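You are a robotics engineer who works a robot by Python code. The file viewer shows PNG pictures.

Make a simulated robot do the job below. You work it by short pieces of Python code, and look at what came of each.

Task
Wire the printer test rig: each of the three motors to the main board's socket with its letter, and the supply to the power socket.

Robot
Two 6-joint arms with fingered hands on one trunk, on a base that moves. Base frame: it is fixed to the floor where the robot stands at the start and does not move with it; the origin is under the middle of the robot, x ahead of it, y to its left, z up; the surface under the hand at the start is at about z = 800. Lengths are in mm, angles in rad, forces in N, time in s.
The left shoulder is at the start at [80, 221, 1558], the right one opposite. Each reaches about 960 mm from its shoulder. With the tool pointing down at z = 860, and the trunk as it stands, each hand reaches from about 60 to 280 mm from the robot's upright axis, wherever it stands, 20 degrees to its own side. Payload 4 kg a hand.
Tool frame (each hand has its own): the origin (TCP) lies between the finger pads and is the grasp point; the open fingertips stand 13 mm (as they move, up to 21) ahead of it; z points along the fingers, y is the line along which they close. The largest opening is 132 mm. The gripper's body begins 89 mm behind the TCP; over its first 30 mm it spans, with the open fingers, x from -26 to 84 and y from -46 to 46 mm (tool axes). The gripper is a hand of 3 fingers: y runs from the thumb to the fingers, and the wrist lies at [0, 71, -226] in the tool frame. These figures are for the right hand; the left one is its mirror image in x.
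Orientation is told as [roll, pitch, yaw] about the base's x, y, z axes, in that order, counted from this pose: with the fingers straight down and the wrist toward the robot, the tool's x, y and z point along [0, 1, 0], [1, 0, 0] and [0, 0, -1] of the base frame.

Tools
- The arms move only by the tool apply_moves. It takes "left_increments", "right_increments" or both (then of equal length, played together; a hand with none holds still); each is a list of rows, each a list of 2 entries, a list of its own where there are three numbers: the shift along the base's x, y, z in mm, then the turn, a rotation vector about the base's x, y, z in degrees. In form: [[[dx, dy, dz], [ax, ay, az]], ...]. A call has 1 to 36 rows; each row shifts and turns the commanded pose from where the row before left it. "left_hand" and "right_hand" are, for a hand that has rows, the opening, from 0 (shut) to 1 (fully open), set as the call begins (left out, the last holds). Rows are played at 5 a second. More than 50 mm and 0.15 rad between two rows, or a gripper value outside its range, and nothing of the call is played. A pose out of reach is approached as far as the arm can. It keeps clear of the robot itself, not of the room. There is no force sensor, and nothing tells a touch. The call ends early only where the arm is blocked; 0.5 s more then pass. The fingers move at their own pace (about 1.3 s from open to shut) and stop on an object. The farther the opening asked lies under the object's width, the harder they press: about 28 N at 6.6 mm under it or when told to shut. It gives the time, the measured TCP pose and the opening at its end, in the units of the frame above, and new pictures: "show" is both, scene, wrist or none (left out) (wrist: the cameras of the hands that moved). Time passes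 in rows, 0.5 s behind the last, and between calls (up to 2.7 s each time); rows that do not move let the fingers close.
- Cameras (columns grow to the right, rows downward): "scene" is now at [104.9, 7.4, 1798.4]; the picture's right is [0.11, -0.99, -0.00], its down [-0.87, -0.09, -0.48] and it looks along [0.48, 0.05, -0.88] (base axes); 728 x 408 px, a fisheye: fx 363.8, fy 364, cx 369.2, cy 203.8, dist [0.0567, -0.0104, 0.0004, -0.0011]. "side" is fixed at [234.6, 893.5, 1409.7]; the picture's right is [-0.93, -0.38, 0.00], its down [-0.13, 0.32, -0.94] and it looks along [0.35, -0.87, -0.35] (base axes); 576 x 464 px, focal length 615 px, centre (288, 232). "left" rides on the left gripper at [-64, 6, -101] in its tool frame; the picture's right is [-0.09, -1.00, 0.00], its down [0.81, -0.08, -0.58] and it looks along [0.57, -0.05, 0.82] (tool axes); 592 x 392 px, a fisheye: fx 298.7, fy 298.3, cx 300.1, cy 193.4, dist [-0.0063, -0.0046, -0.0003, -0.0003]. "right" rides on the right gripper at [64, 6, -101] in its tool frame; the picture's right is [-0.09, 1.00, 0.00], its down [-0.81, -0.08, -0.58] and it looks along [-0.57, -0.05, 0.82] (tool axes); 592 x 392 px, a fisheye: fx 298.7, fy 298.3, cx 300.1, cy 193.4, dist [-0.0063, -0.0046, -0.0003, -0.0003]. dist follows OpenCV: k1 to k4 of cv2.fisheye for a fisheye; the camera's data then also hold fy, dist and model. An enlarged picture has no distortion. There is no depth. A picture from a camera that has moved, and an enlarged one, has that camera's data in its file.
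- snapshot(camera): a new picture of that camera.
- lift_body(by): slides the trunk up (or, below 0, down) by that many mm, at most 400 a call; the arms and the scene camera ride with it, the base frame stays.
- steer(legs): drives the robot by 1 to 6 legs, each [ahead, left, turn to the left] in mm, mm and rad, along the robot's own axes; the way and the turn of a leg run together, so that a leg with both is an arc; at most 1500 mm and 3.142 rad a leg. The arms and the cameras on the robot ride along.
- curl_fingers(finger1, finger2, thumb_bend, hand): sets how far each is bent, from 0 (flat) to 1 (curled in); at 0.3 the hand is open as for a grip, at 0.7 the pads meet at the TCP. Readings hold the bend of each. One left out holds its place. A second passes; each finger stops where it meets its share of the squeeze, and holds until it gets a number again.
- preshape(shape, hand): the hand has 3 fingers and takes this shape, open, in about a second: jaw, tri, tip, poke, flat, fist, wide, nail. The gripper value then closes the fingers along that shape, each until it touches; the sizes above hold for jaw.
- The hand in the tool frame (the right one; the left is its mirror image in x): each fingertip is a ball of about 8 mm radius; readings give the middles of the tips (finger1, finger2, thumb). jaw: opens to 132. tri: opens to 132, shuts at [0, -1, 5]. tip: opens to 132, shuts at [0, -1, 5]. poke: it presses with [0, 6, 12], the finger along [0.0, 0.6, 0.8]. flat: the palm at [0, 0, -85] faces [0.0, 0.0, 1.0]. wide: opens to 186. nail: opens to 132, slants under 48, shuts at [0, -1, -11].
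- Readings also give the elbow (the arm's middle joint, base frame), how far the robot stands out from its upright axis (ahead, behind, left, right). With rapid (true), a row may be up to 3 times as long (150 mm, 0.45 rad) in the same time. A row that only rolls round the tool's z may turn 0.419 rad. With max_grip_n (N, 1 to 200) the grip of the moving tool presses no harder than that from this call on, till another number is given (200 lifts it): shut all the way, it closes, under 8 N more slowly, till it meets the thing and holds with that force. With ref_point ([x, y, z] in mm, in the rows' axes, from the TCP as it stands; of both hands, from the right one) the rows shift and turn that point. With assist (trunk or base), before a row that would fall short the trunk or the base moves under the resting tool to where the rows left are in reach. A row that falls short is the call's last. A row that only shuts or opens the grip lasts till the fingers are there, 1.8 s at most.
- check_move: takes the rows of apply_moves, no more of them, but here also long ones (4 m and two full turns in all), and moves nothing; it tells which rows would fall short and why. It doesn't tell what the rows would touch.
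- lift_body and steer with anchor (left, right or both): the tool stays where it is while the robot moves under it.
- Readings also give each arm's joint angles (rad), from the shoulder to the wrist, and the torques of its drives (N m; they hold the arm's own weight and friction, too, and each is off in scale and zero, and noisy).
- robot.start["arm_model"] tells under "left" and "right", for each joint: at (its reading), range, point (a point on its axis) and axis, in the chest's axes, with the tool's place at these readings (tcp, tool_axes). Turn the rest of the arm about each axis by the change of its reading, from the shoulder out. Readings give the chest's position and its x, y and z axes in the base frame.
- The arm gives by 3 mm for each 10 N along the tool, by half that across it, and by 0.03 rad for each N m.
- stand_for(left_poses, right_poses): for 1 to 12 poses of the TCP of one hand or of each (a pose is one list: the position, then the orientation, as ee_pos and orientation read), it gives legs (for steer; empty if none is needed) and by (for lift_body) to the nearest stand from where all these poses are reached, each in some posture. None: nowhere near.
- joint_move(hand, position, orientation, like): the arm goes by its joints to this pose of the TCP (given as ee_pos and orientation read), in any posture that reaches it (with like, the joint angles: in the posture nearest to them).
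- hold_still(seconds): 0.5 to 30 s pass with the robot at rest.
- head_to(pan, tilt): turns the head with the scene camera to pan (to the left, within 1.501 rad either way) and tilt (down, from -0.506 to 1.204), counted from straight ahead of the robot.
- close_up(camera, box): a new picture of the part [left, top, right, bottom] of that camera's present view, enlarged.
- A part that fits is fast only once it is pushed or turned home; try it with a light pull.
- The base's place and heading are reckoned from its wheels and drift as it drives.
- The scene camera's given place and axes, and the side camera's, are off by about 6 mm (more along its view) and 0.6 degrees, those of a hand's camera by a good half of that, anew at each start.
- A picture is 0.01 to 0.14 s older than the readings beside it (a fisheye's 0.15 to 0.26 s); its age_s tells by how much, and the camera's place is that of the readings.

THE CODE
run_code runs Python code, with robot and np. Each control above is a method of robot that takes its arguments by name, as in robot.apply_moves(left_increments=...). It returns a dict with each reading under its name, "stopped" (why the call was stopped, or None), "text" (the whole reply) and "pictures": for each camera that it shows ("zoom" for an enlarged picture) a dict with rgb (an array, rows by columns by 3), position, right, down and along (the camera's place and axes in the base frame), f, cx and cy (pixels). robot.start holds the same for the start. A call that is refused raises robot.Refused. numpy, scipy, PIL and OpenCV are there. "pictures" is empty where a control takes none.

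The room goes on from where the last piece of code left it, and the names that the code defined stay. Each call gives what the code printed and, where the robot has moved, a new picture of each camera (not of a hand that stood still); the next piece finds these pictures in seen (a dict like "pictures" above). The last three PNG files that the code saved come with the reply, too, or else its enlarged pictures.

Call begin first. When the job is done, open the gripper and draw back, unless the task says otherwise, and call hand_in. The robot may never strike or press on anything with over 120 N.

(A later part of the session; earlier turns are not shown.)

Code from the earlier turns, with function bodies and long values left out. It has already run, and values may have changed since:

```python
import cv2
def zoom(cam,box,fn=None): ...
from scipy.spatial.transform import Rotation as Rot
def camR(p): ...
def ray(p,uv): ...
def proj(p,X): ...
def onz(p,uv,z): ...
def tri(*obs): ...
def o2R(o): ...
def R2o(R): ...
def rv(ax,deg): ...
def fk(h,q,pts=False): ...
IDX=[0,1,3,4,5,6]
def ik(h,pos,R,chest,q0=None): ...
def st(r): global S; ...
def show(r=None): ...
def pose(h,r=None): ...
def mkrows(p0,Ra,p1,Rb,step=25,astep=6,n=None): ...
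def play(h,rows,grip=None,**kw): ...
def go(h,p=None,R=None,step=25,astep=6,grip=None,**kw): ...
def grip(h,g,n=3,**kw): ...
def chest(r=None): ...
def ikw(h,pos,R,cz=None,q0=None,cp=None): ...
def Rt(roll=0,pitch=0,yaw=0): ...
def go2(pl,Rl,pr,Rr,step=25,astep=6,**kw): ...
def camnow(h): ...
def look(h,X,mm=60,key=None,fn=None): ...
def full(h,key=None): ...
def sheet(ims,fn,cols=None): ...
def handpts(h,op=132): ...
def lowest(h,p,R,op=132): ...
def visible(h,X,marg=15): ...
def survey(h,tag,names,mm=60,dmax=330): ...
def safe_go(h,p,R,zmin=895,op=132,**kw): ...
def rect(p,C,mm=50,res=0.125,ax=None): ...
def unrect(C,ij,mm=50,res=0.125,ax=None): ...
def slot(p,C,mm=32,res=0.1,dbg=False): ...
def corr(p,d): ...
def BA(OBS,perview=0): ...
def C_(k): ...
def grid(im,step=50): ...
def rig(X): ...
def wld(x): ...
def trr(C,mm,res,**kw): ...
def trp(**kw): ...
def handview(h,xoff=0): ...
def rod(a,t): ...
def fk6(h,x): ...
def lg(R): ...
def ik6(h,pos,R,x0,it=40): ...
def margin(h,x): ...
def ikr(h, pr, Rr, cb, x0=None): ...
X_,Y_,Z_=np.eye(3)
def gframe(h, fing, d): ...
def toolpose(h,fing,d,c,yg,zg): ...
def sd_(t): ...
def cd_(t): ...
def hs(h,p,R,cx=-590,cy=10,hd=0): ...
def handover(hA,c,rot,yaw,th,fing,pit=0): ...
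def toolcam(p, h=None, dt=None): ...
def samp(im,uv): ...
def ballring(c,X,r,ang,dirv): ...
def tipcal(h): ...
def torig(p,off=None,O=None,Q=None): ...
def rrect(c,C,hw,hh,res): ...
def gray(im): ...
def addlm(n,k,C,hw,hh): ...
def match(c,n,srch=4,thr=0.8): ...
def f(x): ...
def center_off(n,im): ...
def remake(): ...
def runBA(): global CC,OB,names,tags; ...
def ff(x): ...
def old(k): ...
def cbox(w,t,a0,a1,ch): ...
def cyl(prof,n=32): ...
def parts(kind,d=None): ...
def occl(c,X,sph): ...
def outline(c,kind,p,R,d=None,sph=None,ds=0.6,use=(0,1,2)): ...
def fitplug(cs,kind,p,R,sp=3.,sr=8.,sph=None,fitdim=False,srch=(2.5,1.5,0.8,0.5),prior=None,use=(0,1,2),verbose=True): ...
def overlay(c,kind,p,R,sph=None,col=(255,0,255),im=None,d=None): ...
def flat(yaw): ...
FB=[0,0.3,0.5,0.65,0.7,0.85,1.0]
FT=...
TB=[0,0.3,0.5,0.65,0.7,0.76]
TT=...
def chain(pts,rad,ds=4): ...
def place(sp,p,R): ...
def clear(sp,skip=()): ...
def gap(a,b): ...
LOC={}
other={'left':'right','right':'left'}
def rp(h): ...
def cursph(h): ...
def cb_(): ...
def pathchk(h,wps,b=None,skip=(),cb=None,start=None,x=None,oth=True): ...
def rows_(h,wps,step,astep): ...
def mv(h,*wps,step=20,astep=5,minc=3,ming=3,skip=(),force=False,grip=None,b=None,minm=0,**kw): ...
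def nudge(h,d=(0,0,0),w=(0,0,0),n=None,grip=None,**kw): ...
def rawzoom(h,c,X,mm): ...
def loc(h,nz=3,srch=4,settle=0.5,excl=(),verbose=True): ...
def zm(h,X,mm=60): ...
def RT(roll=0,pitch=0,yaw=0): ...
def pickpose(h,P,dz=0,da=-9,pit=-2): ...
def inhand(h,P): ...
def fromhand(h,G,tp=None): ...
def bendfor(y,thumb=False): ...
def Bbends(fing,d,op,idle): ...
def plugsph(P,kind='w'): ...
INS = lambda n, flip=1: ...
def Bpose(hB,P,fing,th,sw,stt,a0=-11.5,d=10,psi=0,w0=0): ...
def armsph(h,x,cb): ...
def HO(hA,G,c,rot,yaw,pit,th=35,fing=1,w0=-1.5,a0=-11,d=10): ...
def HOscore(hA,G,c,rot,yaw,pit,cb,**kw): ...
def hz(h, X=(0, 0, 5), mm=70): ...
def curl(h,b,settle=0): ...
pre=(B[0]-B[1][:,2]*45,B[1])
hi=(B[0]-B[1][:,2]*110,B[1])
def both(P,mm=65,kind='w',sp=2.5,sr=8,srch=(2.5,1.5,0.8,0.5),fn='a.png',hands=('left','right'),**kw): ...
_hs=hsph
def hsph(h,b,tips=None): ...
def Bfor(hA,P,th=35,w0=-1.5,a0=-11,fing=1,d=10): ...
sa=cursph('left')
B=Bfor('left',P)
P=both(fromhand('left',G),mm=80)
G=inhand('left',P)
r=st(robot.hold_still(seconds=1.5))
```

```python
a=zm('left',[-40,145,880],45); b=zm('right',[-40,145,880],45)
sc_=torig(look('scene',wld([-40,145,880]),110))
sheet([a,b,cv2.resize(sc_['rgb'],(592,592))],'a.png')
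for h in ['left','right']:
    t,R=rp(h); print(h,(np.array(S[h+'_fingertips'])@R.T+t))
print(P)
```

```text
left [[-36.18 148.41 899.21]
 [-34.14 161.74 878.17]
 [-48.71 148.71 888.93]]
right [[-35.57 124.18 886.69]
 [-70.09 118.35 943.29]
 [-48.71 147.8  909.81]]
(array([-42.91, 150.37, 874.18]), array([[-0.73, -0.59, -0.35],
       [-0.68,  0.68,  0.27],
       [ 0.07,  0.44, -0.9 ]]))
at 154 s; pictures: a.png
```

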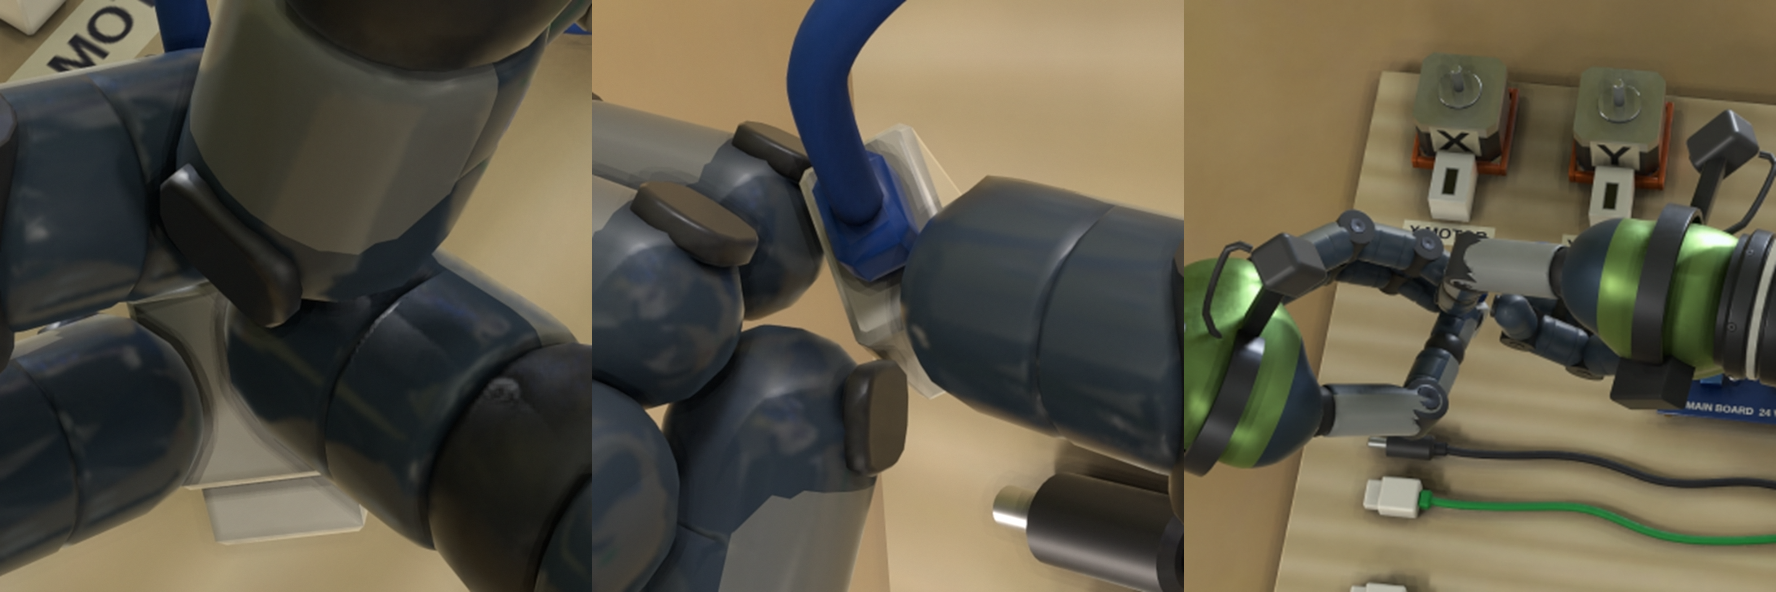

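```python
curl('left',[0.62,None,0.64],0.5)
curl('left',[0.52,None,0.55],0.5)
loc('left',settle=0); loc('right',settle=0)
t,R=rp('left'); P0=(t+R@np.array([12,-4,17.]),R@np.array([[-0.15,0,0.99],[-0.99,0,-0.15],[0,-1,0]]))
P=both(P0,mm=80,sp=5,sr=15,srch=(5,4,2.5,1.5,0.8,0.5))
```

```text
curl left [0.62, 0.7, 0.64] [[-11.7, 21.1, 4.7], [12.6, 9.3, 5.6], [0.1, -18.8, 3.9]]
curl left [0.52, 0.7, 0.55] [[-11.8, 38.6, 4.6], [12.6, 9.3, 5.6], [-0.3, -34.1, 3.6]]
loc left [-44.   153.22 891.01] off [-1.02 -0.1  -0.34] sd [0.36 0.27 0.5 ] vs read [-0.19 -0.35  0.62] n 5 res 0.17
loc right [-48.16 133.67 899.72] off [-0.66  1.69 -0.65] sd [0.04 0.03 0.08] vs read [ 0.95  0.43 -0.57] n 12 res 0.39
fit n 86 inl 0.66 p [-37.26 143.42 868.43] w [-0.489, -0.821, -0.299] a [-0.396, 0.514, -0.763]
at 158 s; pictures: scene, left, side, a.png
```

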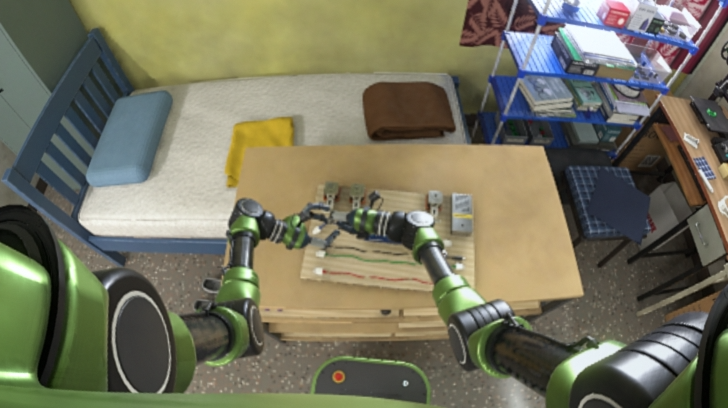

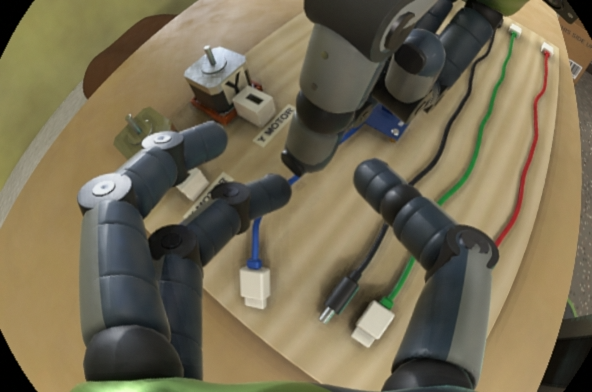

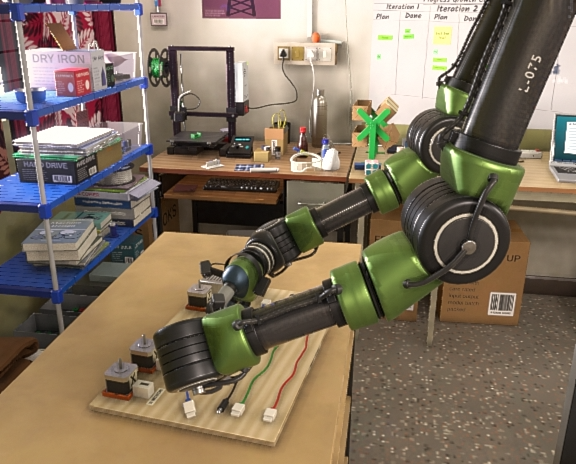

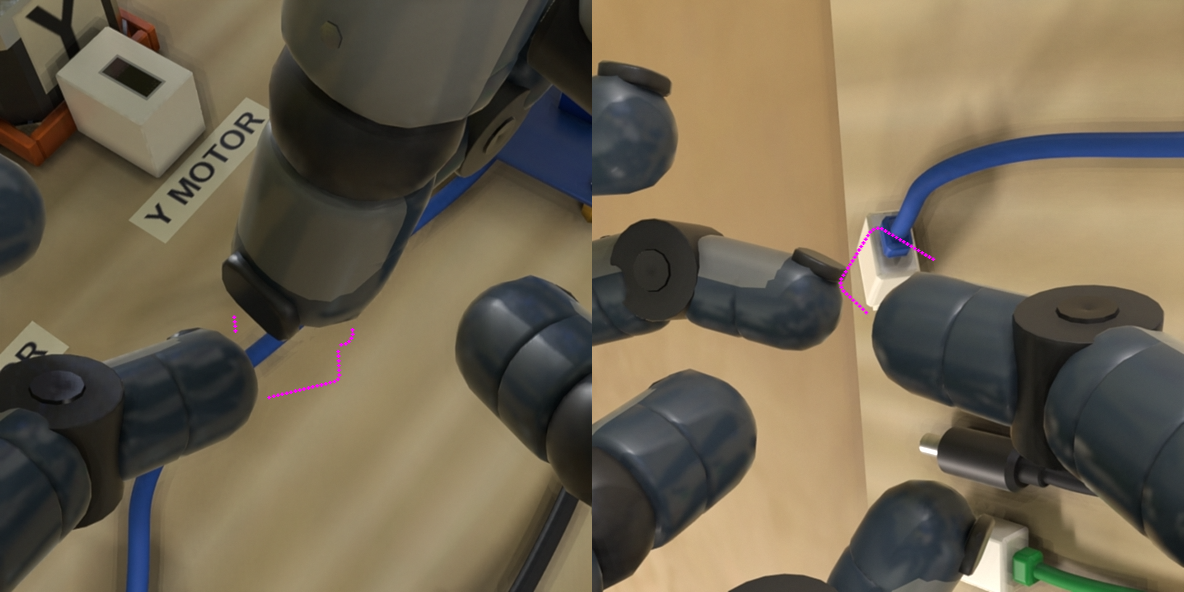

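```python
t,R=rp('right'); mv('right',(t-R[:,2]*60,R),ming=-2)
st(robot.preshape(shape='jaw',hand='left'))
loc('left'); loc('right',settle=0)
X0,e=tri((LOC['left']['c'],(256,287)),(LOC['right']['c'],proj(LOC['right']['c'],[-45,190,820]))); print(X0,e)
a=zm('left',X0+[0,-25,5],120); b=zm('right',X0+[0,-25,5],120)
sheet([a,b,look('side',wld(X0+[0,-20,0]),130)],'a.png')
```

```text
mv right margin 0.606 clear (66.7, 'pcb') gap 19.9 err [-0.53 -1.12  1.41] 0.3
loc left [-44.09 153.12 891.06] off [-1.11 -0.12 -0.29] sd [0.1  0.08 0.16] vs read [0.38 0.07 0.07] n 16 res 0.22
loc right [-61.14  90.56 939.93] off [-1.22  1.01 -1.28] sd [0.03 0.03 0.1 ] vs read [ 0.12  0.83 -1.06] n 17 res 0.27
[-42.   199.06 813.49] [4.31 4.31]
at 161 s; pictures: scene, right, left, side, a.png
```

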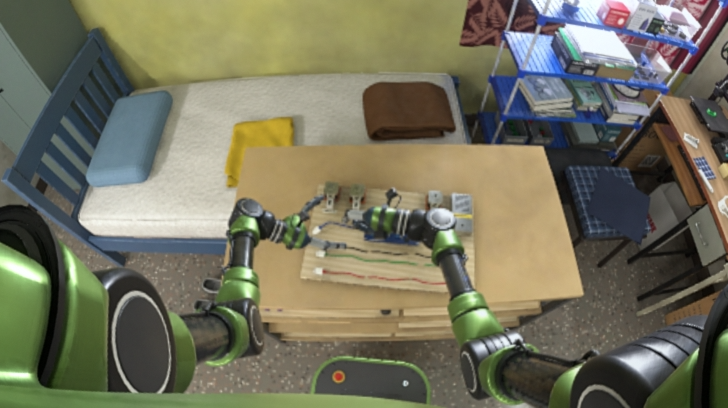

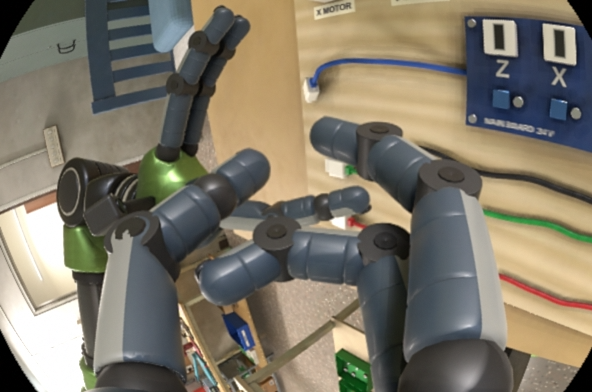

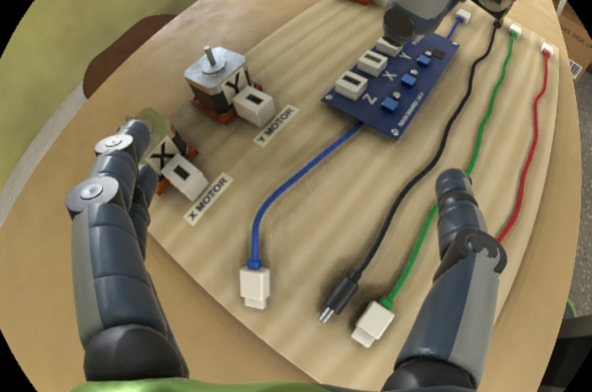

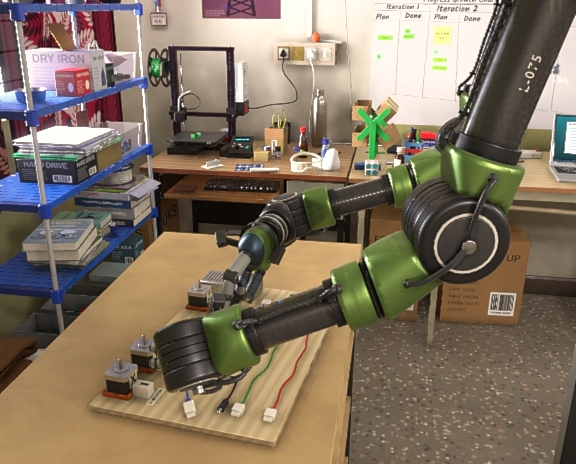

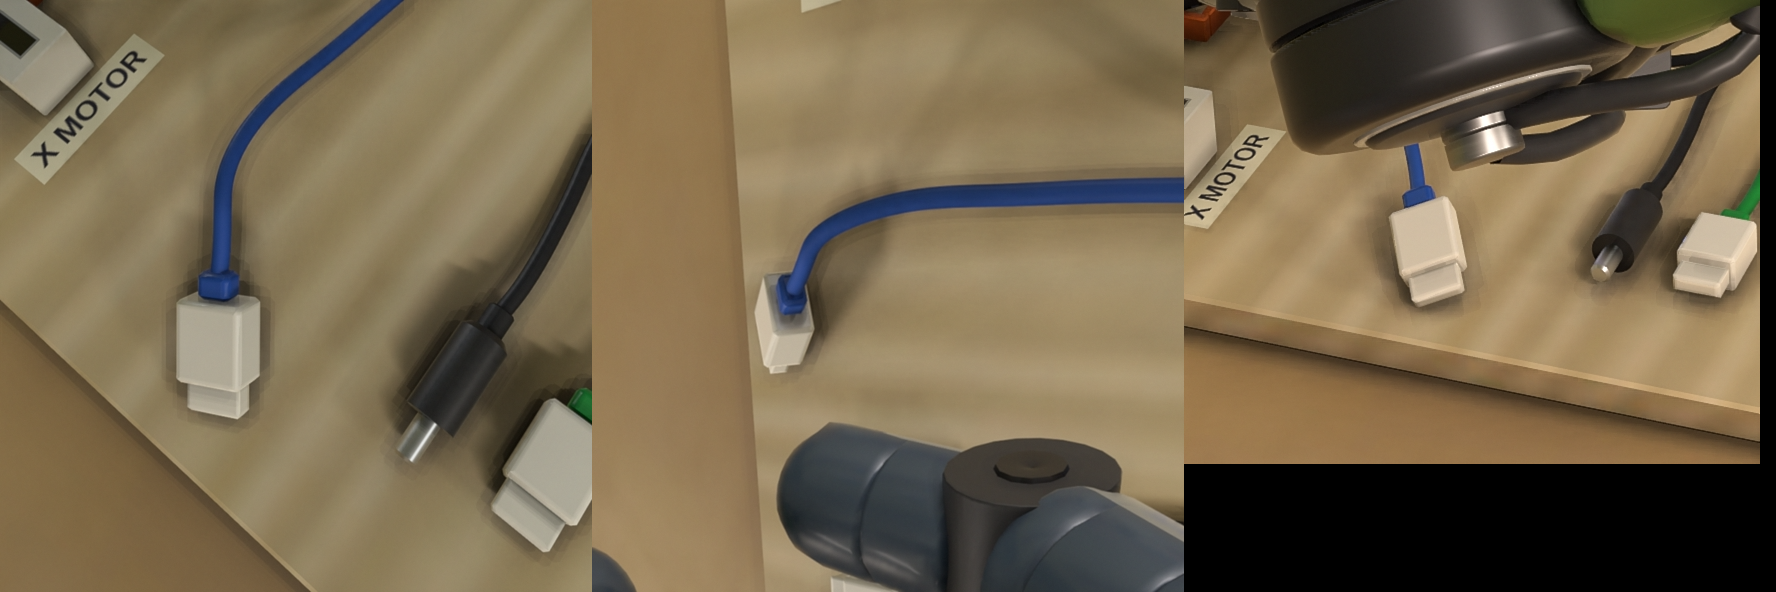

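```python
cL,cR=a,b
def frame(av,wv):
    av=np.array(av,float); av/=np.linalg.norm(av); wv=np.array(wv,float); wv=wv-av*(wv@av); wv/=np.linalg.norm(wv); return np.array([wv,np.cross(av,wv),av]).T
Xr,e=tri((cL,(219,274)),(cR,(201,291))); print(Xr,e)
Xn,e=tri((cL,(219,411)),(cR,(190,362))); print(Xn,e)
av=(Xn-Xr)/np.linalg.norm(Xn-Xr); P0=(Xr+av*23,frame(av,[-0.9,-0.4,0]))
P=both(P0,sp=4,sr=20,srch=(4,4,2.5,1.5,0.8,0.5)); print(P[1])
```

```text
[-31.03 188.13 828.7 ] [0.13 0.13]
[-47.51 209.77 813.65] [1.64 1.64]
fit n 275 inl 0.84 p [-42.54 205.37 818.01] w [-0.865, -0.437, 0.246] a [-0.501, 0.739, -0.45] 
[[-0.87 -0.02 -0.5 ]
 [-0.44  0.51  0.74]
 [ 0.25  0.86 -0.45]]
at 161 s; pictures: a.png
```

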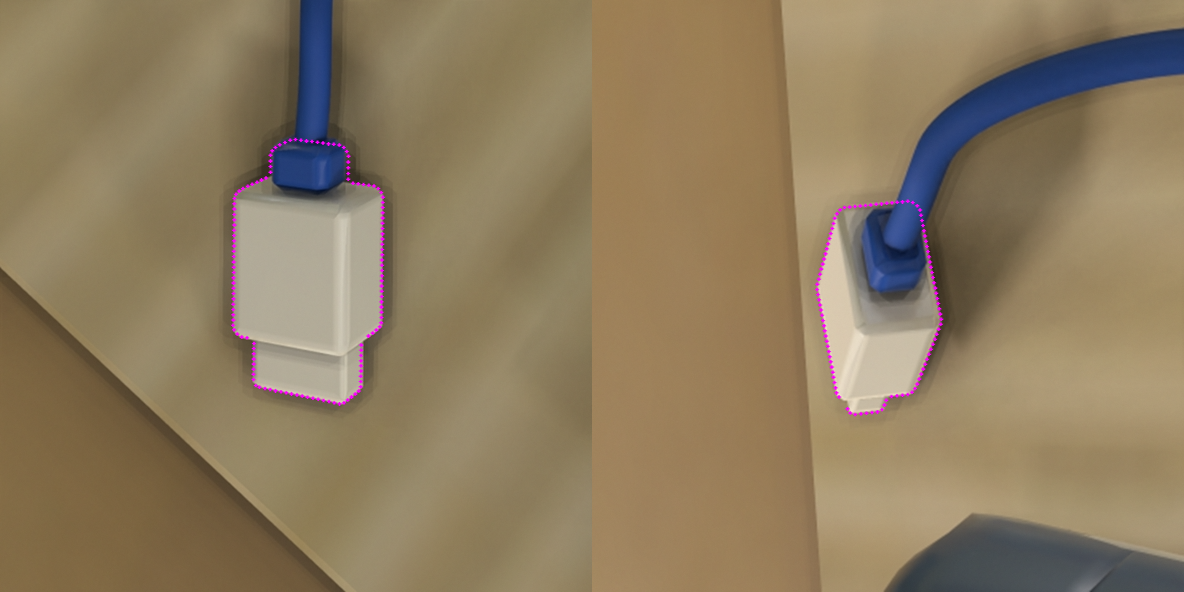

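```python
def Wpose(h,P,fing,th,sy,stz,a0=-11.5,d=16,t0=0):
    # pinch across the width; approach tilted th from the plug axis toward stz*t
    p,R=P; w,t,a=R.T
    return toolpose(h,fing,d,p+a*a0+t*t0,sy*w,cd_(th)*a+sd_(th)*stz*t)
def level(P,a0=-11.5):
    p,R=P; a=R[:,2]; w=np.cross(Z_,a); w*=np.sign(w@R[:,0]); Rn=frame(a,w); return p,Rn
cb=cb_(); Pl=level(P)
for h in ['left','right']:
  for fing,idle in [(1,1.0),(2,1.0),(2,0.3),(1,0.3)]:
    for sy in [-1,1]:
      for th in [30,45,60]:
        T=Wpose(h,Pl,fing,th,sy,-1); sp=hsph(h,Bbends(fing,16,3,idle)); c1=clear(place(sp,*T))
        for fl in [1,-1]:
          T2=Wpose(h,INS('bZ',fl),fing,th,sy,-1); c2=clear(place(sp,*T2))
          if c1[0]<-1 or c2[0]<1: continue
          best=max((min(ikr(h,*T,np.r_[cb[:2],z,cb[3]])[1],ikr(h,*T2,np.r_[cb[:2],z,cb[3]])[1]),z) for z in [1420,1460,1500,1540])
          if best[0]>0.1: print(h,fing,idle,sy,th,fl,c1,c2,np.round(best,2),ikr(h,*T,np.r_[cb[:2],best[1],cb[3]])[0],ikr(h,*T2,np.r_[cb[:2],best[1],cb[3]])[0])
```

```text
left 1 1.0 -1 30 -1 (0.1, 'rig') (5.1, 'bZ') [   0.15 1460.  ] [-0.12  0.66  0.56  0.24 -1.85  1.3 ] [-0.65  0.52  0.78 -1.04 -1.32 -1.98]
left 1 1.0 1 30 1 (0.1, 'rig') (4.9, 'bZ') [   0.4 1460. ] [-0.36  0.51  0.7  -1.01 -1.56 -1.78] [-0.22  0.16  1.41  0.04 -0.92 -2.36]
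left 1 1.0 1 45 1 (-0.2, 'rig') (4.5, 'bZ') [   0.44 1460.  ] [-0.3   0.31  1.13 -0.87 -1.49 -1.85] [-0.1   0.15  1.34  0.42 -0.83 -2.56]
left 1 1.0 1 60 1 (0.1, 'rig') (4.2, 'bZ') [   0.39 1540.  ] [-0.22  0.23  1.05 -0.76 -1.17 -1.67] [ 0.    0.33  0.69 -1.95  0.62 -0.13]
left 2 1.0 1 30 1 (0.1, 'rig') (5.1, 'bZ') [   0.43 1540.  ] [-0.29  0.41  0.73 -0.76 -1.02 -2.49] [-0.08  0.24  0.95  1.12 -0.67  2.26]
left 2 1.0 1 45 1 (0.1, 'rig') (4.9, 'bZ') [   0.33 1540.  ] [-0.21  0.21  1.08 -0.56 -0.9  -2.6 ] [ 0.01  0.35  0.63  1.59 -0.82  1.88]
left 1 0.3 1 60 1 (0.1, 'rig') (4.2, 'bZ') [   0.39 1540.  ] [-0.22  0.23  1.05 -0.76 -1.17 -1.67] [ 0.    0.33  0.69 -1.95  0.62 -0.13]
right 1 1.0 1 30 1 (0.1, 'rig') (5.1, 'bZ') [   0.25 1420.  ] [-0.59  0.51  0.95  0.29 -0.83 -2.67] [-0.76  0.72  0.55 -1.03 -1.4  -1.89]
right 1 1.0 1 30 -1 (0.1, 'rig') (5.1, 'bZ') [   0.18 1460.  ] [-0.59  0.56  0.73  0.34 -0.68 -2.74] [-0.21  0.68  0.48  0.82 -1.78  0.35]
right 1 1.0 1 45 -1 (0.1, 'rig') (4.9, 'bZ') [   0.11 1420.  ] [-0.69  0.5   1.01 -0.08 -0.89 -2.49] [-0.13  0.64  0.55  1.   -1.9   0.22]
right 2 1.0 1 45 1 (-0.2, 'rig') (4.5, 'bZ') [   0.2 1420. ] [-0.58  0.51  0.93  0.72 -0.85  2.51] [-0.75  0.68  0.63 -0.79 -1.2  -2.8 ]
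right 2 1.0 1 45 -1 (-0.2, 'rig') (4.5, 'bZ') [   0.21 1460.  ] [-0.58  0.57  0.71  0.83 -0.74  2.35] [-0.21  0.67  0.51  0.51 -1.77 -0.5 ]
right 2 1.0 1 60 -1 (0.1, 'rig') (4.2, 'bZ') [   0.16 1420.  ] [-0.68  0.5   1.    0.34 -0.85  2.7 ] [-0.14  0.63  0.59  0.69 -1.85 -0.65]
right 2 0.3 1 60 -1 (0.1, 'rig') (4.2, 'bZ') [   0.16 1420.  ] [-0.68  0.5   1.    0.34 -0.85  2.7 ] [-0.14  0.63  0.59  0.69 -1.85 -0.65]
at 161 s; pictures: none, as the robot has not moved
```

```python
def fkr(h,x,cb):
    p,R,_,_=fk6(h,x); C=rv(Z_,cb[3]); return C@p+cb[:3],C@R
def jpath(h,p,R,xt=None,bump=0):
    cb=cb_(); x0=np.array(S[h+'_joint angles'])[IDX]; xt,m=ikr(h,p,R,cb,None if xt is None else np.array(xt,float))
    if m<0: raise RuntimeError('unreachable %s'%m)
    p0,Ra=rp(h); f0=fkr(h,x0,cb); dp=p0-f0[0]; dw=Rot.from_matrix(Ra@f0[1].T).as_rotvec(); n=int(max(2,np.abs(xt-x0).max()/0.2)); w=[]
    for u in np.linspace(0,1,n+1)[1:]:
        q,Q=fkr(h,x0+(xt-x0)*u,cb); q=p0+(np.array(p)-p0)*u+Z_*bump*np.sin(np.pi*u); w.append((q,Rot.from_rotvec(dw*(1-u)).as_matrix()@Q))
    w[-1]=(np.array(p,float),R); return w
def jmv(h,p,R,xt=None,bump=0,**kw): return mv(h,*jpath(h,p,R,xt,bump),step=30,astep=7,**kw)
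def trunk(z,anchor='both'):
    d=z-cb_()[2]; r=st(robot.lift_body(by=float(d),anchor=anchor) if anchor else robot.lift_body(by=float(d))); LOC.clear(); print('trunk',cb_()); return r
t,R=rp('right'); mv('right',(t+[-20,-130,20],R))
t,R=rp('left'); mv('left',(t+[0,40,70],R))
trunk(1465)
curl('left',[0.4,1.0,0.4],1.0); curl('left',Bbends(1,16,5,1.0),0.5)
T=Wpose('left',Pl,1,45,1,-1); print(T)
jmv('left',T[0]+[0,0,110],T[1],xt=[-0.3,0.31,1.13,-0.87,-1.49,-1.85])
mv('left',(T[0]+[0,0,30],T[1])); show()
loc('left'); loc('right',settle=0); P=both(P)
```

```text
mv right margin 0.529 clear (87.8, 'chips') gap 65.0 err [-1.31  0.14  2.26] 0.2
mv left margin 0.078 clear (63.7, 'mXm') gap 144.5 err [ 2.3  -0.22 -0.67] 0.3
trunk [-567.73   -6.55 1492.69    0.23]
curl left [0.39, 0.67, 0.4] [[-12.1, 57.3, 5.3], [11.7, 11.8, 7.0], [0.4, -59.1, 4.1]]
curl left [0.63, 0.84, 0.63] [[-12.0, 19.4, 5.4], [11.2, -17.6, -12.1], [-0.3, -21.8, 4.8]]
(array([-31.2 , 192.26, 826.16]), array([[ 0.82, -0.55, -0.18],
       [-0.5 , -0.83,  0.26],
       [-0.29, -0.13, -0.95]]))
Traceback (most recent call last):
  File "code48", line 19, in <module>
    jmv('left',T[0]+[0,0,110],T[1],xt=[-0.3,0.31,1.13,-0.87,-1.49,-1.85])
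    ~~~^^^^^^^^^^^^^^^^^^^^^^^^^^^^^^^^^^^^^^^^^^^^^^^^^^^^^^^^^^^^^^^^^^
  File "code48", line 11, in jmv
    def jmv(h,p,R,xt=None,bump=0,**kw): return mv(h,*jpath(h,p,R,xt,bump),step=30,astep=7,**kw)
                                               ~~^^^^^^^^^^^^^^^^^^^^^^^^^^^^^^^^^^^^^^^^^^^^^^
  File "code30", line 59, in mv
    if not force and (m<minm or cl[0]<minc or g<ming): raise RuntimeError('path %s margin %s clear %s gap %s q %s'%(h,m,cl,g,x))
                                                       ^^^^^^^^^^^^^^^^^^^^^^^^^^^^^^^^^^^^^^^^^^^^^^^^^^^^^^^^^^^^^^^^^^^^^^^^^
RuntimeError: path left margin -0.102 clear (108.4, 'rig') gap 102.5 q [-0.3   0.28  1.39 -0.87 -1.64 -2.03]
at 170 s; pictures: scene, right, left, side
```

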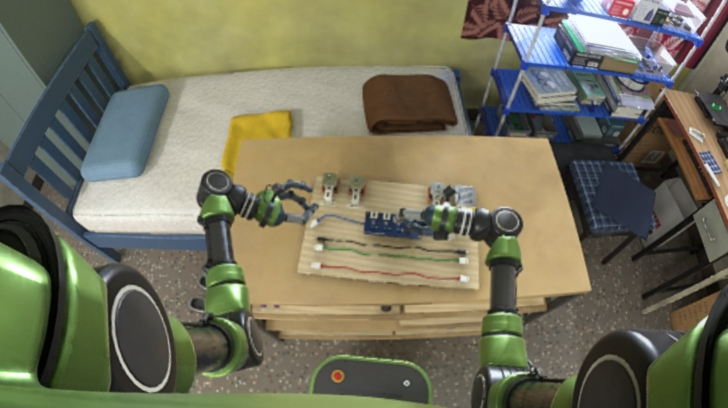

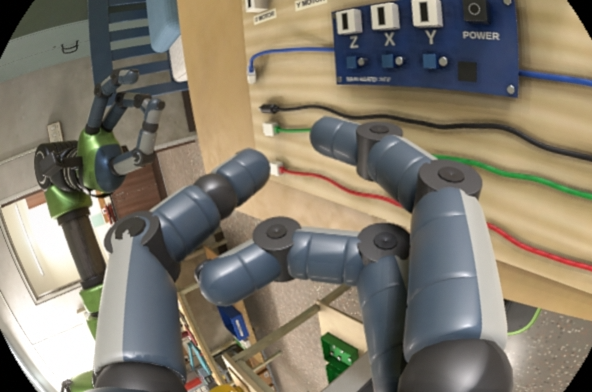

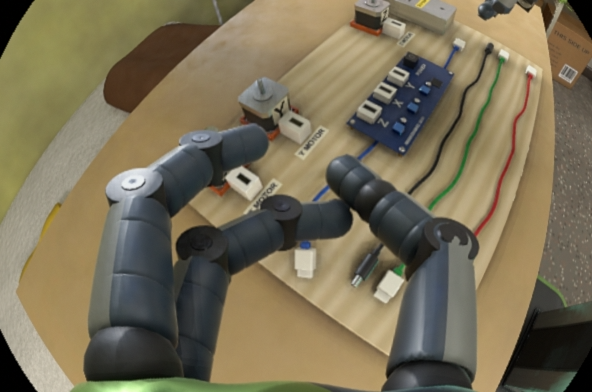

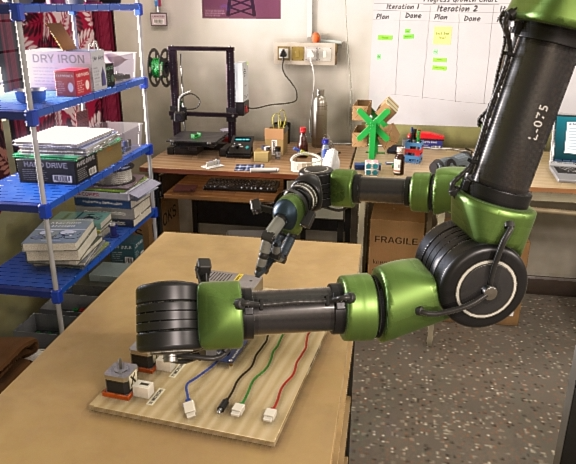

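```python
def jpath(h,p,R,xt=None,bump=0):
    cb=cb_(); x0=np.array(S[h+'_joint angles'])[IDX]; xt,m=ikr(h,p,R,cb,None if xt is None else np.array(xt,float))
    if m<0: raise RuntimeError('unreachable %s'%m)
    p0,Ra=rp(h); f0=fkr(h,x0,cb); dw=Rot.from_matrix(Ra@f0[1].T).as_rotvec(); n=int(max(2,np.abs(xt-x0).max()/0.2)); best=None
    for d5,d6 in [(0,0),(0,0.3),(0,-0.3),(0,0.6),(0.4,0.3),(-0.4,0.3)]:
        w=[]
        for u in np.linspace(0,1,n+1)[1:]:
            q,Q=fkr(h,x0+(xt-x0)*u+np.sin(np.pi*u)*np.array([0,0,0,d5,d6,0]),cb); q=p0+(np.array(p)-p0)*u+Z_*bump*np.sin(np.pi*u); w.append((q,Rot.from_rotvec(dw*(1-u)).as_matrix()@Q))
        w[-1]=(np.array(p,float),R); m,cl,g,x=pathchk(h,w); sc=min(m,0.15,cl[0]/100,g/100)
        if best is None or sc>best[0]+0.02: best=(sc,w)
        if sc>=0.15: break
    return best[1]
def twotip(h,d,op):
    if S[h+'_bend'][1]<0.97:
        curl(h,[0.4,1.0,0.4])
        for _ in range(6):
            if S[h+'_bend'][1]>0.97: break
            st(robot.hold_still(seconds=0.7))
    curl(h,Bbends(1,d,op,1.0))
    if S[h+'_bend'][0]<Bbends(1,d,op,1.0)[0]-0.012: st(robot.hold_still(seconds=0.7)); print(S[h+'_fingertips'])
twotip('left',16,5)
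jmv('left',T[0]+[0,0,100],T[1],xt=[-0.3,0.31,1.13,-0.87,-1.49,-1.85])
mv('left',(T[0]+[0,0,30],T[1])); show()
loc('left'); loc('right',settle=0); P=both(P)
```

```text
curl left [0.42, 0.91, 0.4] [[-11.4, 52.9, 7.5], [12.2, -21.8, -24.9], [0.2, -59.3, 4.3]]
curl left [0.59, 1.0, 0.63] [[-12.1, 25.9, 6.5], [12.1, -22.1, -44.0], [0.4, -20.8, 4.1]]
[[-12.3, 20.2, 5.9], [12.1, -22.1, -44.0], [0.4, -20.8, 4.1]]
mv left margin 0.014 clear (99.5, 'rig') gap 95.9 err [-1.26  1.3  -0.17] 0.1
mv left margin 0.404 clear (29.5, 'rig') gap 62.9 err [-0.76 -2.38 -0.97] 0.3
left [683.7, 205.5, 855.9] [ -17.13    7.16 -116.94] 27.4 fingers [-0.304, 0.304, 0.0, 1.129, -0.873, -1.492, -1.845]
right [659.4, -28.0, 962.9] [ 13.24  46.87 -82.05] 20.7 fingers [0.068, -0.045, 0.0, 1.567, 1.532, -1.485, 1.365]
chest [173.3, -48.9, 1493.1] base [169.5, -48.3, 0.118] t 183.9
loc left [-30.57 191.03 856.87] off [0.47 0.43 1.06] sd [0.12 0.46 0.3 ] vs read [1.59 1.13 1.68] n 10 res 0.24
loc right [-81.83 -39.1  962.12] off [-2.26  1.4   0.36] sd [0.05 0.08 0.12] vs read [ 0.54  0.32 -0.07] n 17 res 0.22
fit n 261 inl 0.77 p [-42.42 205.54 817.92] w [-0.86, -0.444, 0.249] a [-0.509, 0.736, -0.446]
at 184 s; pictures: scene, left, side, a.png
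```

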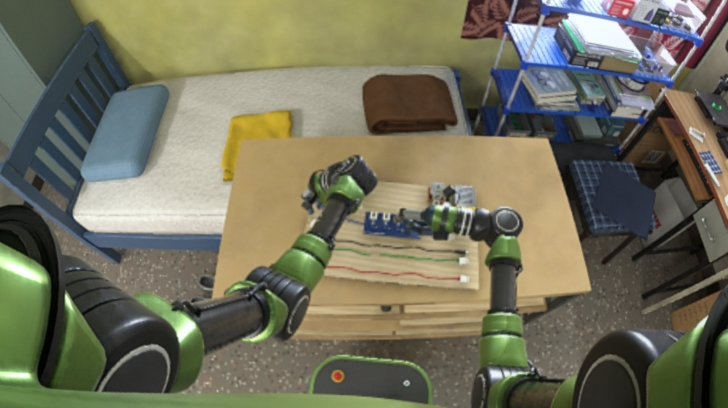

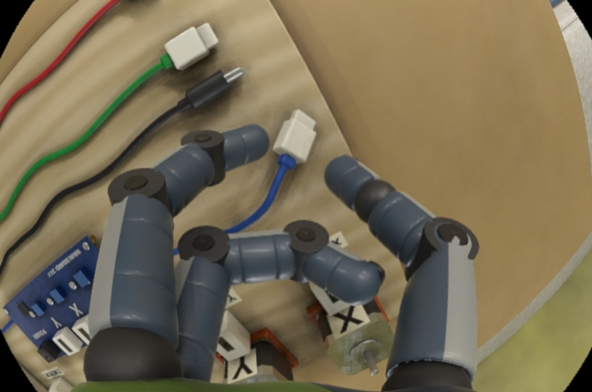

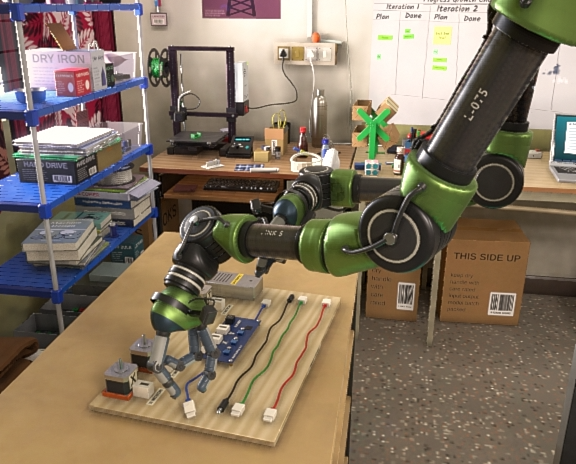

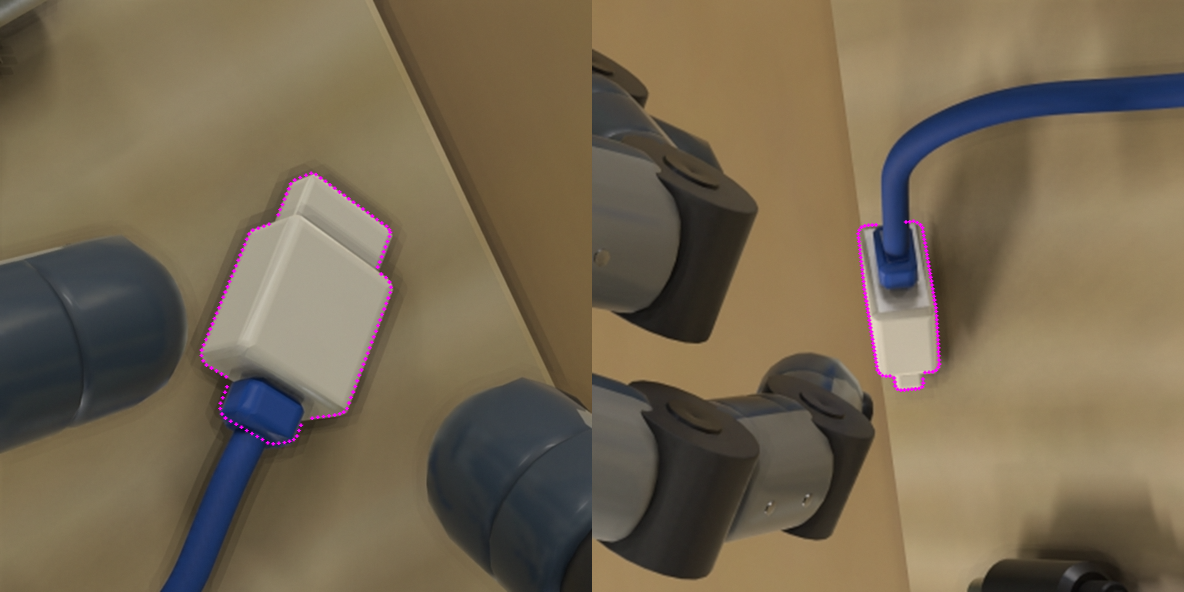

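```python
Pl=level(P); roll=Rot.from_matrix(Pl[1].T@P[1]).as_rotvec(degrees=True); print(roll)
Ph=(P[0],Pl[1]@rv(Z_,roll[2]*0.55)); T=Wpose('left',Ph,1,45,1,-1,a0=-12.5,t0=0.9)
print(clear(place(hsph('left',S['left_bend']),*T)),clear(place(hsph('left',Bbends(1,16,0,1)),*T)))
mv('left',(T[0]+[0,0,12],T[1]),(T[0]+[0,0,2.5],T[1]),step=6,minc=0.5)
loc('left'); loc('right',settle=0,verbose=False); P=both(P)
def tipsin(h,P):
    t,R=rp(h); T_=np.array(S[h+'_fingertips']); T_[:,0]=np.round(T_[:,0]/12)*12; return (T_@R.T+t-P[0])@P[1]
print(tipsin('left',P),T[0]-rp('left')[0])
```

```text
[ 0.   -0.   16.16]
(0.0, 'rig') (-0.1, 'rig')
mv left margin 0.552 clear (2.5, 'rig') gap 71.4 err [-0.19 -0.16 -1.87] 0.1
loc left [-29.83 191.59 828.71] off [0.58 1.08 0.58] sd [0.06 0.33 0.18] vs read [ 0.8  -0.26  1.12] n 15 res 0.29
fit n 190 inl 0.75 p [-42.39 205.74 817.84] w [-0.856, -0.447, 0.261] a [-0.517, 0.736, -0.437] 
[[ 21.14  -3.28 -15.22]
 [-21.93  35.18 -54.23]
 [-20.14   7.64 -13.02]] [-0.71  0.43 -1.75]
at 186 s; pictures: scene, left, side, a.png
```

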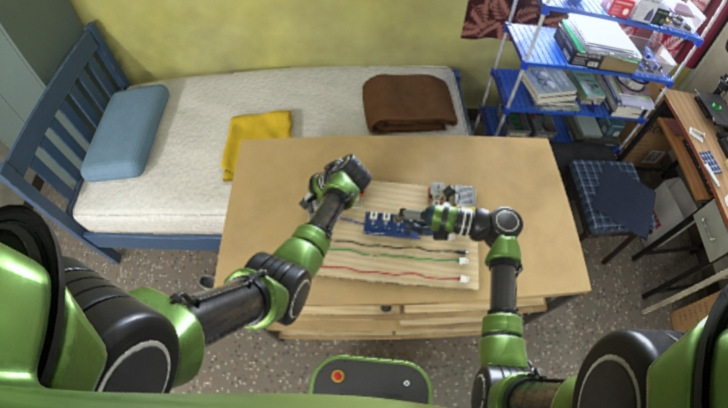

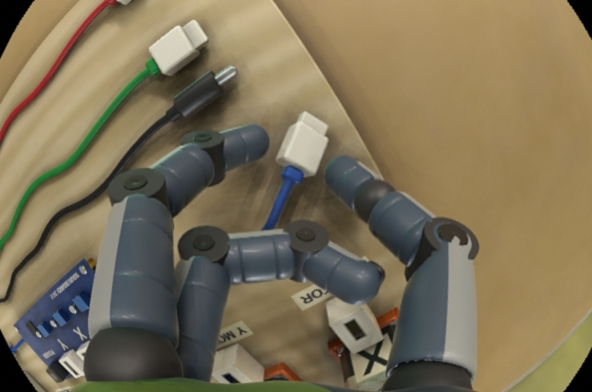

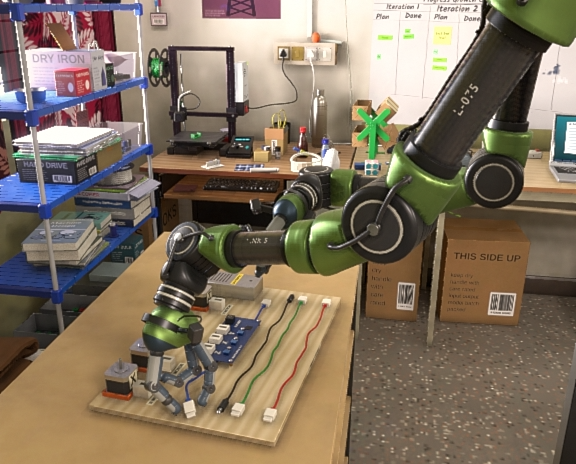

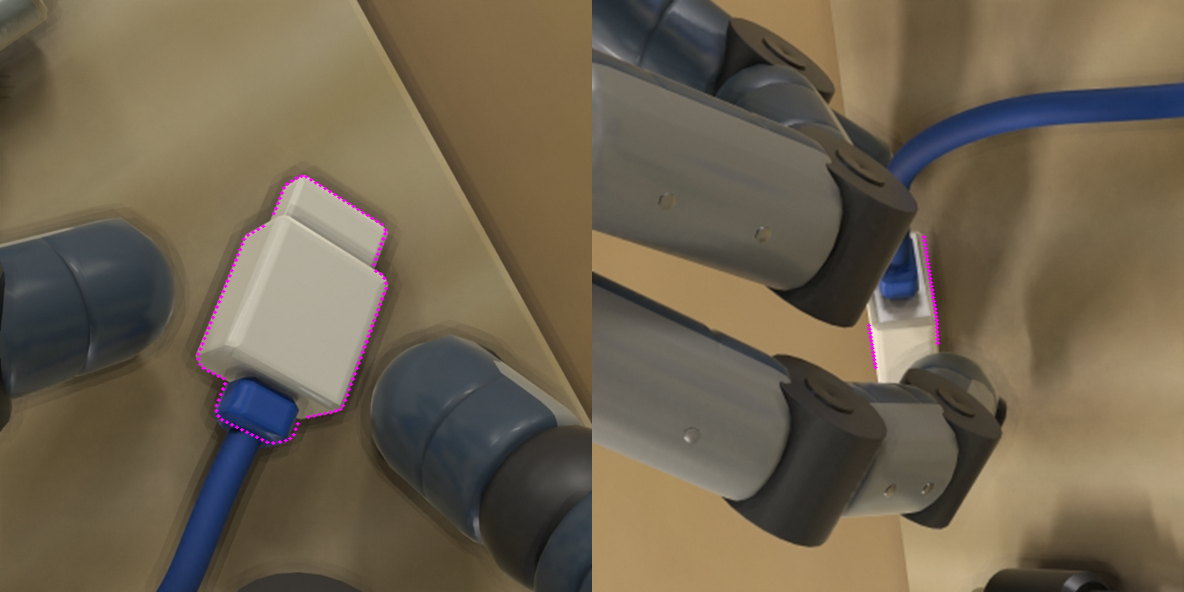

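```python
def contacts(h,P,ax=0,half=8,tp=None):
    t,R=tp or rp(h); s=1 if h=='right' else -1; out=[]
    for tip,r in [(np.array([12*s,0,5.3]),7.5),(np.array([0,0,4.2]),8.3)]:
        q=(R@tip+t-P[0])@P[1]; u=R[:,1]@P[1]; sg=np.sign(u[ax])*(1 if r<8 else -1); k=(sg*(half+r)-q[ax])/u[ax]; out.append(np.r_[q+k*u,k])
    return np.array(out)
print(contacts('left',P))
d=P[1]@np.array([0,0.8,-12]-contacts('left',P).mean(0)[:3])*1.0; d=P[1]@(np.array([0,0.8,-12])-contacts('left',P).mean(0)[:3]); print(d)
nudge('left',d,n=2,max_grip_n=12); loc('left'); print(contacts('left',P))
curl('left',[0.72,None,0.72],0.5); loc('left',settle=0); loc('right',settle=0,verbose=False); P=both(P); print(tipsin('left',P),S['left_opening'])
```

```text
[[ 15.5   -0.21 -13.83  13.66]
 [-16.3    5.78 -14.18 -16.38]]
[-1.37  0.29 -2.48]
loc left [-29.93 191.82 827.68] off [0.51 0.01 0.96] sd [0.09 0.46 0.25] vs read [1.6  0.78 1.69] n 11 res 0.29
[[ 15.5   -1.13 -13.27  13.98]
 [-16.3    4.91 -13.58 -16.06]]
curl left [0.7, 1.0, 0.66] [[-11.4, 8.3, 3.5], [12.1, -22.1, -44.0], [0.5, -20.0, 6.4]]
loc left [-28.82 191.73 829.49] off [-0.52 -0.04  0.6 ] sd [0.05 0.07 0.07] vs read [1.56 1.22 1.  ] n 10 res 0.26
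fit n 131 inl 0.53 p [-40.37 207.9  819.95] w [-0.789, -0.432, 0.436] a [-0.59, 0.731, -0.343] 
[[ 13.77  -0.14 -12.69]
 [ -9.29  39.4  -53.45]
 [-16.19   7.3  -13.31]] 15.0
at 190 s; pictures: scene, left, side, a.png
```

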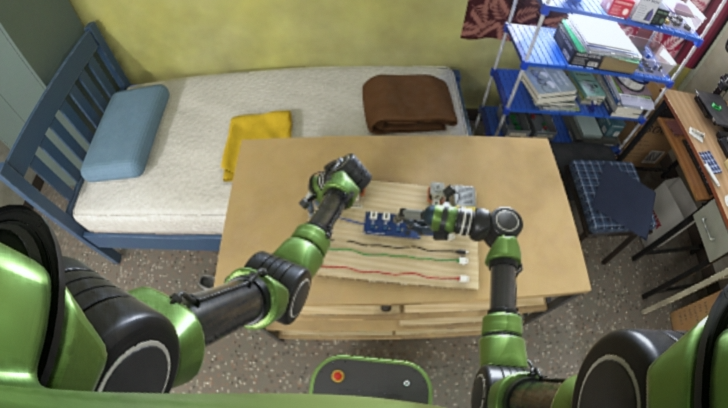

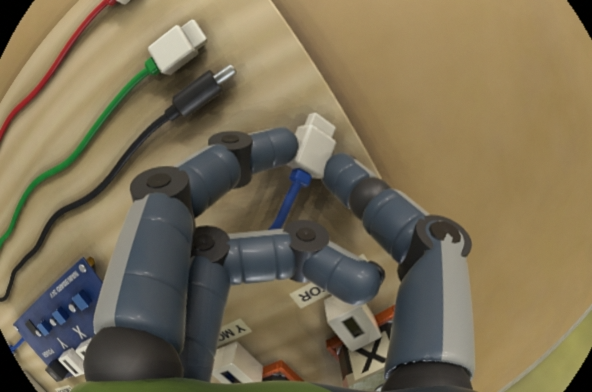

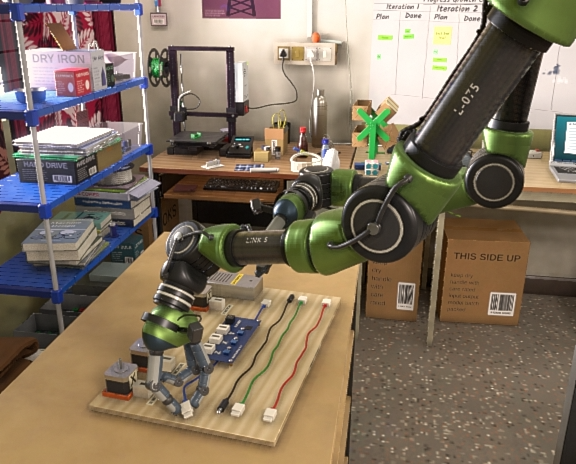

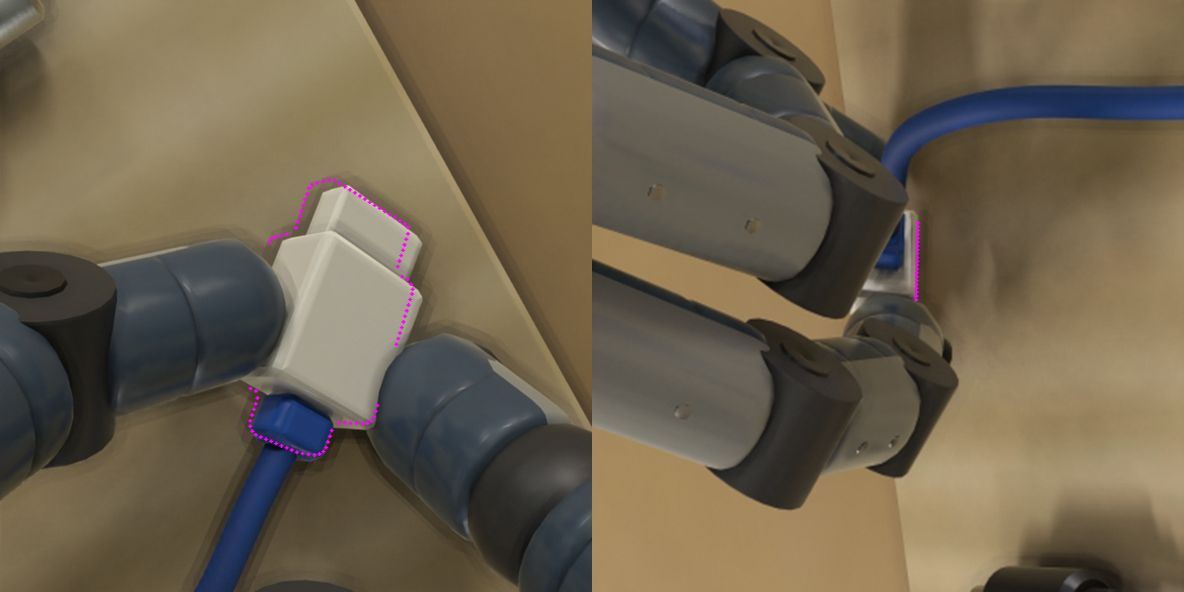

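```python
curl('left',[0.63,None,0.62],0.3)
nudge('left',[0,0,25],n=4)
loc('left'); loc('right',settle=0,verbose=False); P=both(P,sp=4,sr=15,srch=(4,4,2.5,1.5,0.8,0.5)); print(P[1])
```

```text
Traceback (most recent call last):
  File "code52", line 2, in <module>
    curl('left',[0.63,None,0.62],0.3)
    ~~~~^^^^^^^^^^^^^^^^^^^^^^^^^^^^^
  File "code39", line 4, in curl
    if settle: r=st(robot.hold_still(seconds=settle))
                    ~~~~~~~~~~~~~~~~^^^^^^^^^^^^^^^^
Refused: 0.3 is not a number from 0.5 to 30
at 191 s; pictures: scene, left, side
```

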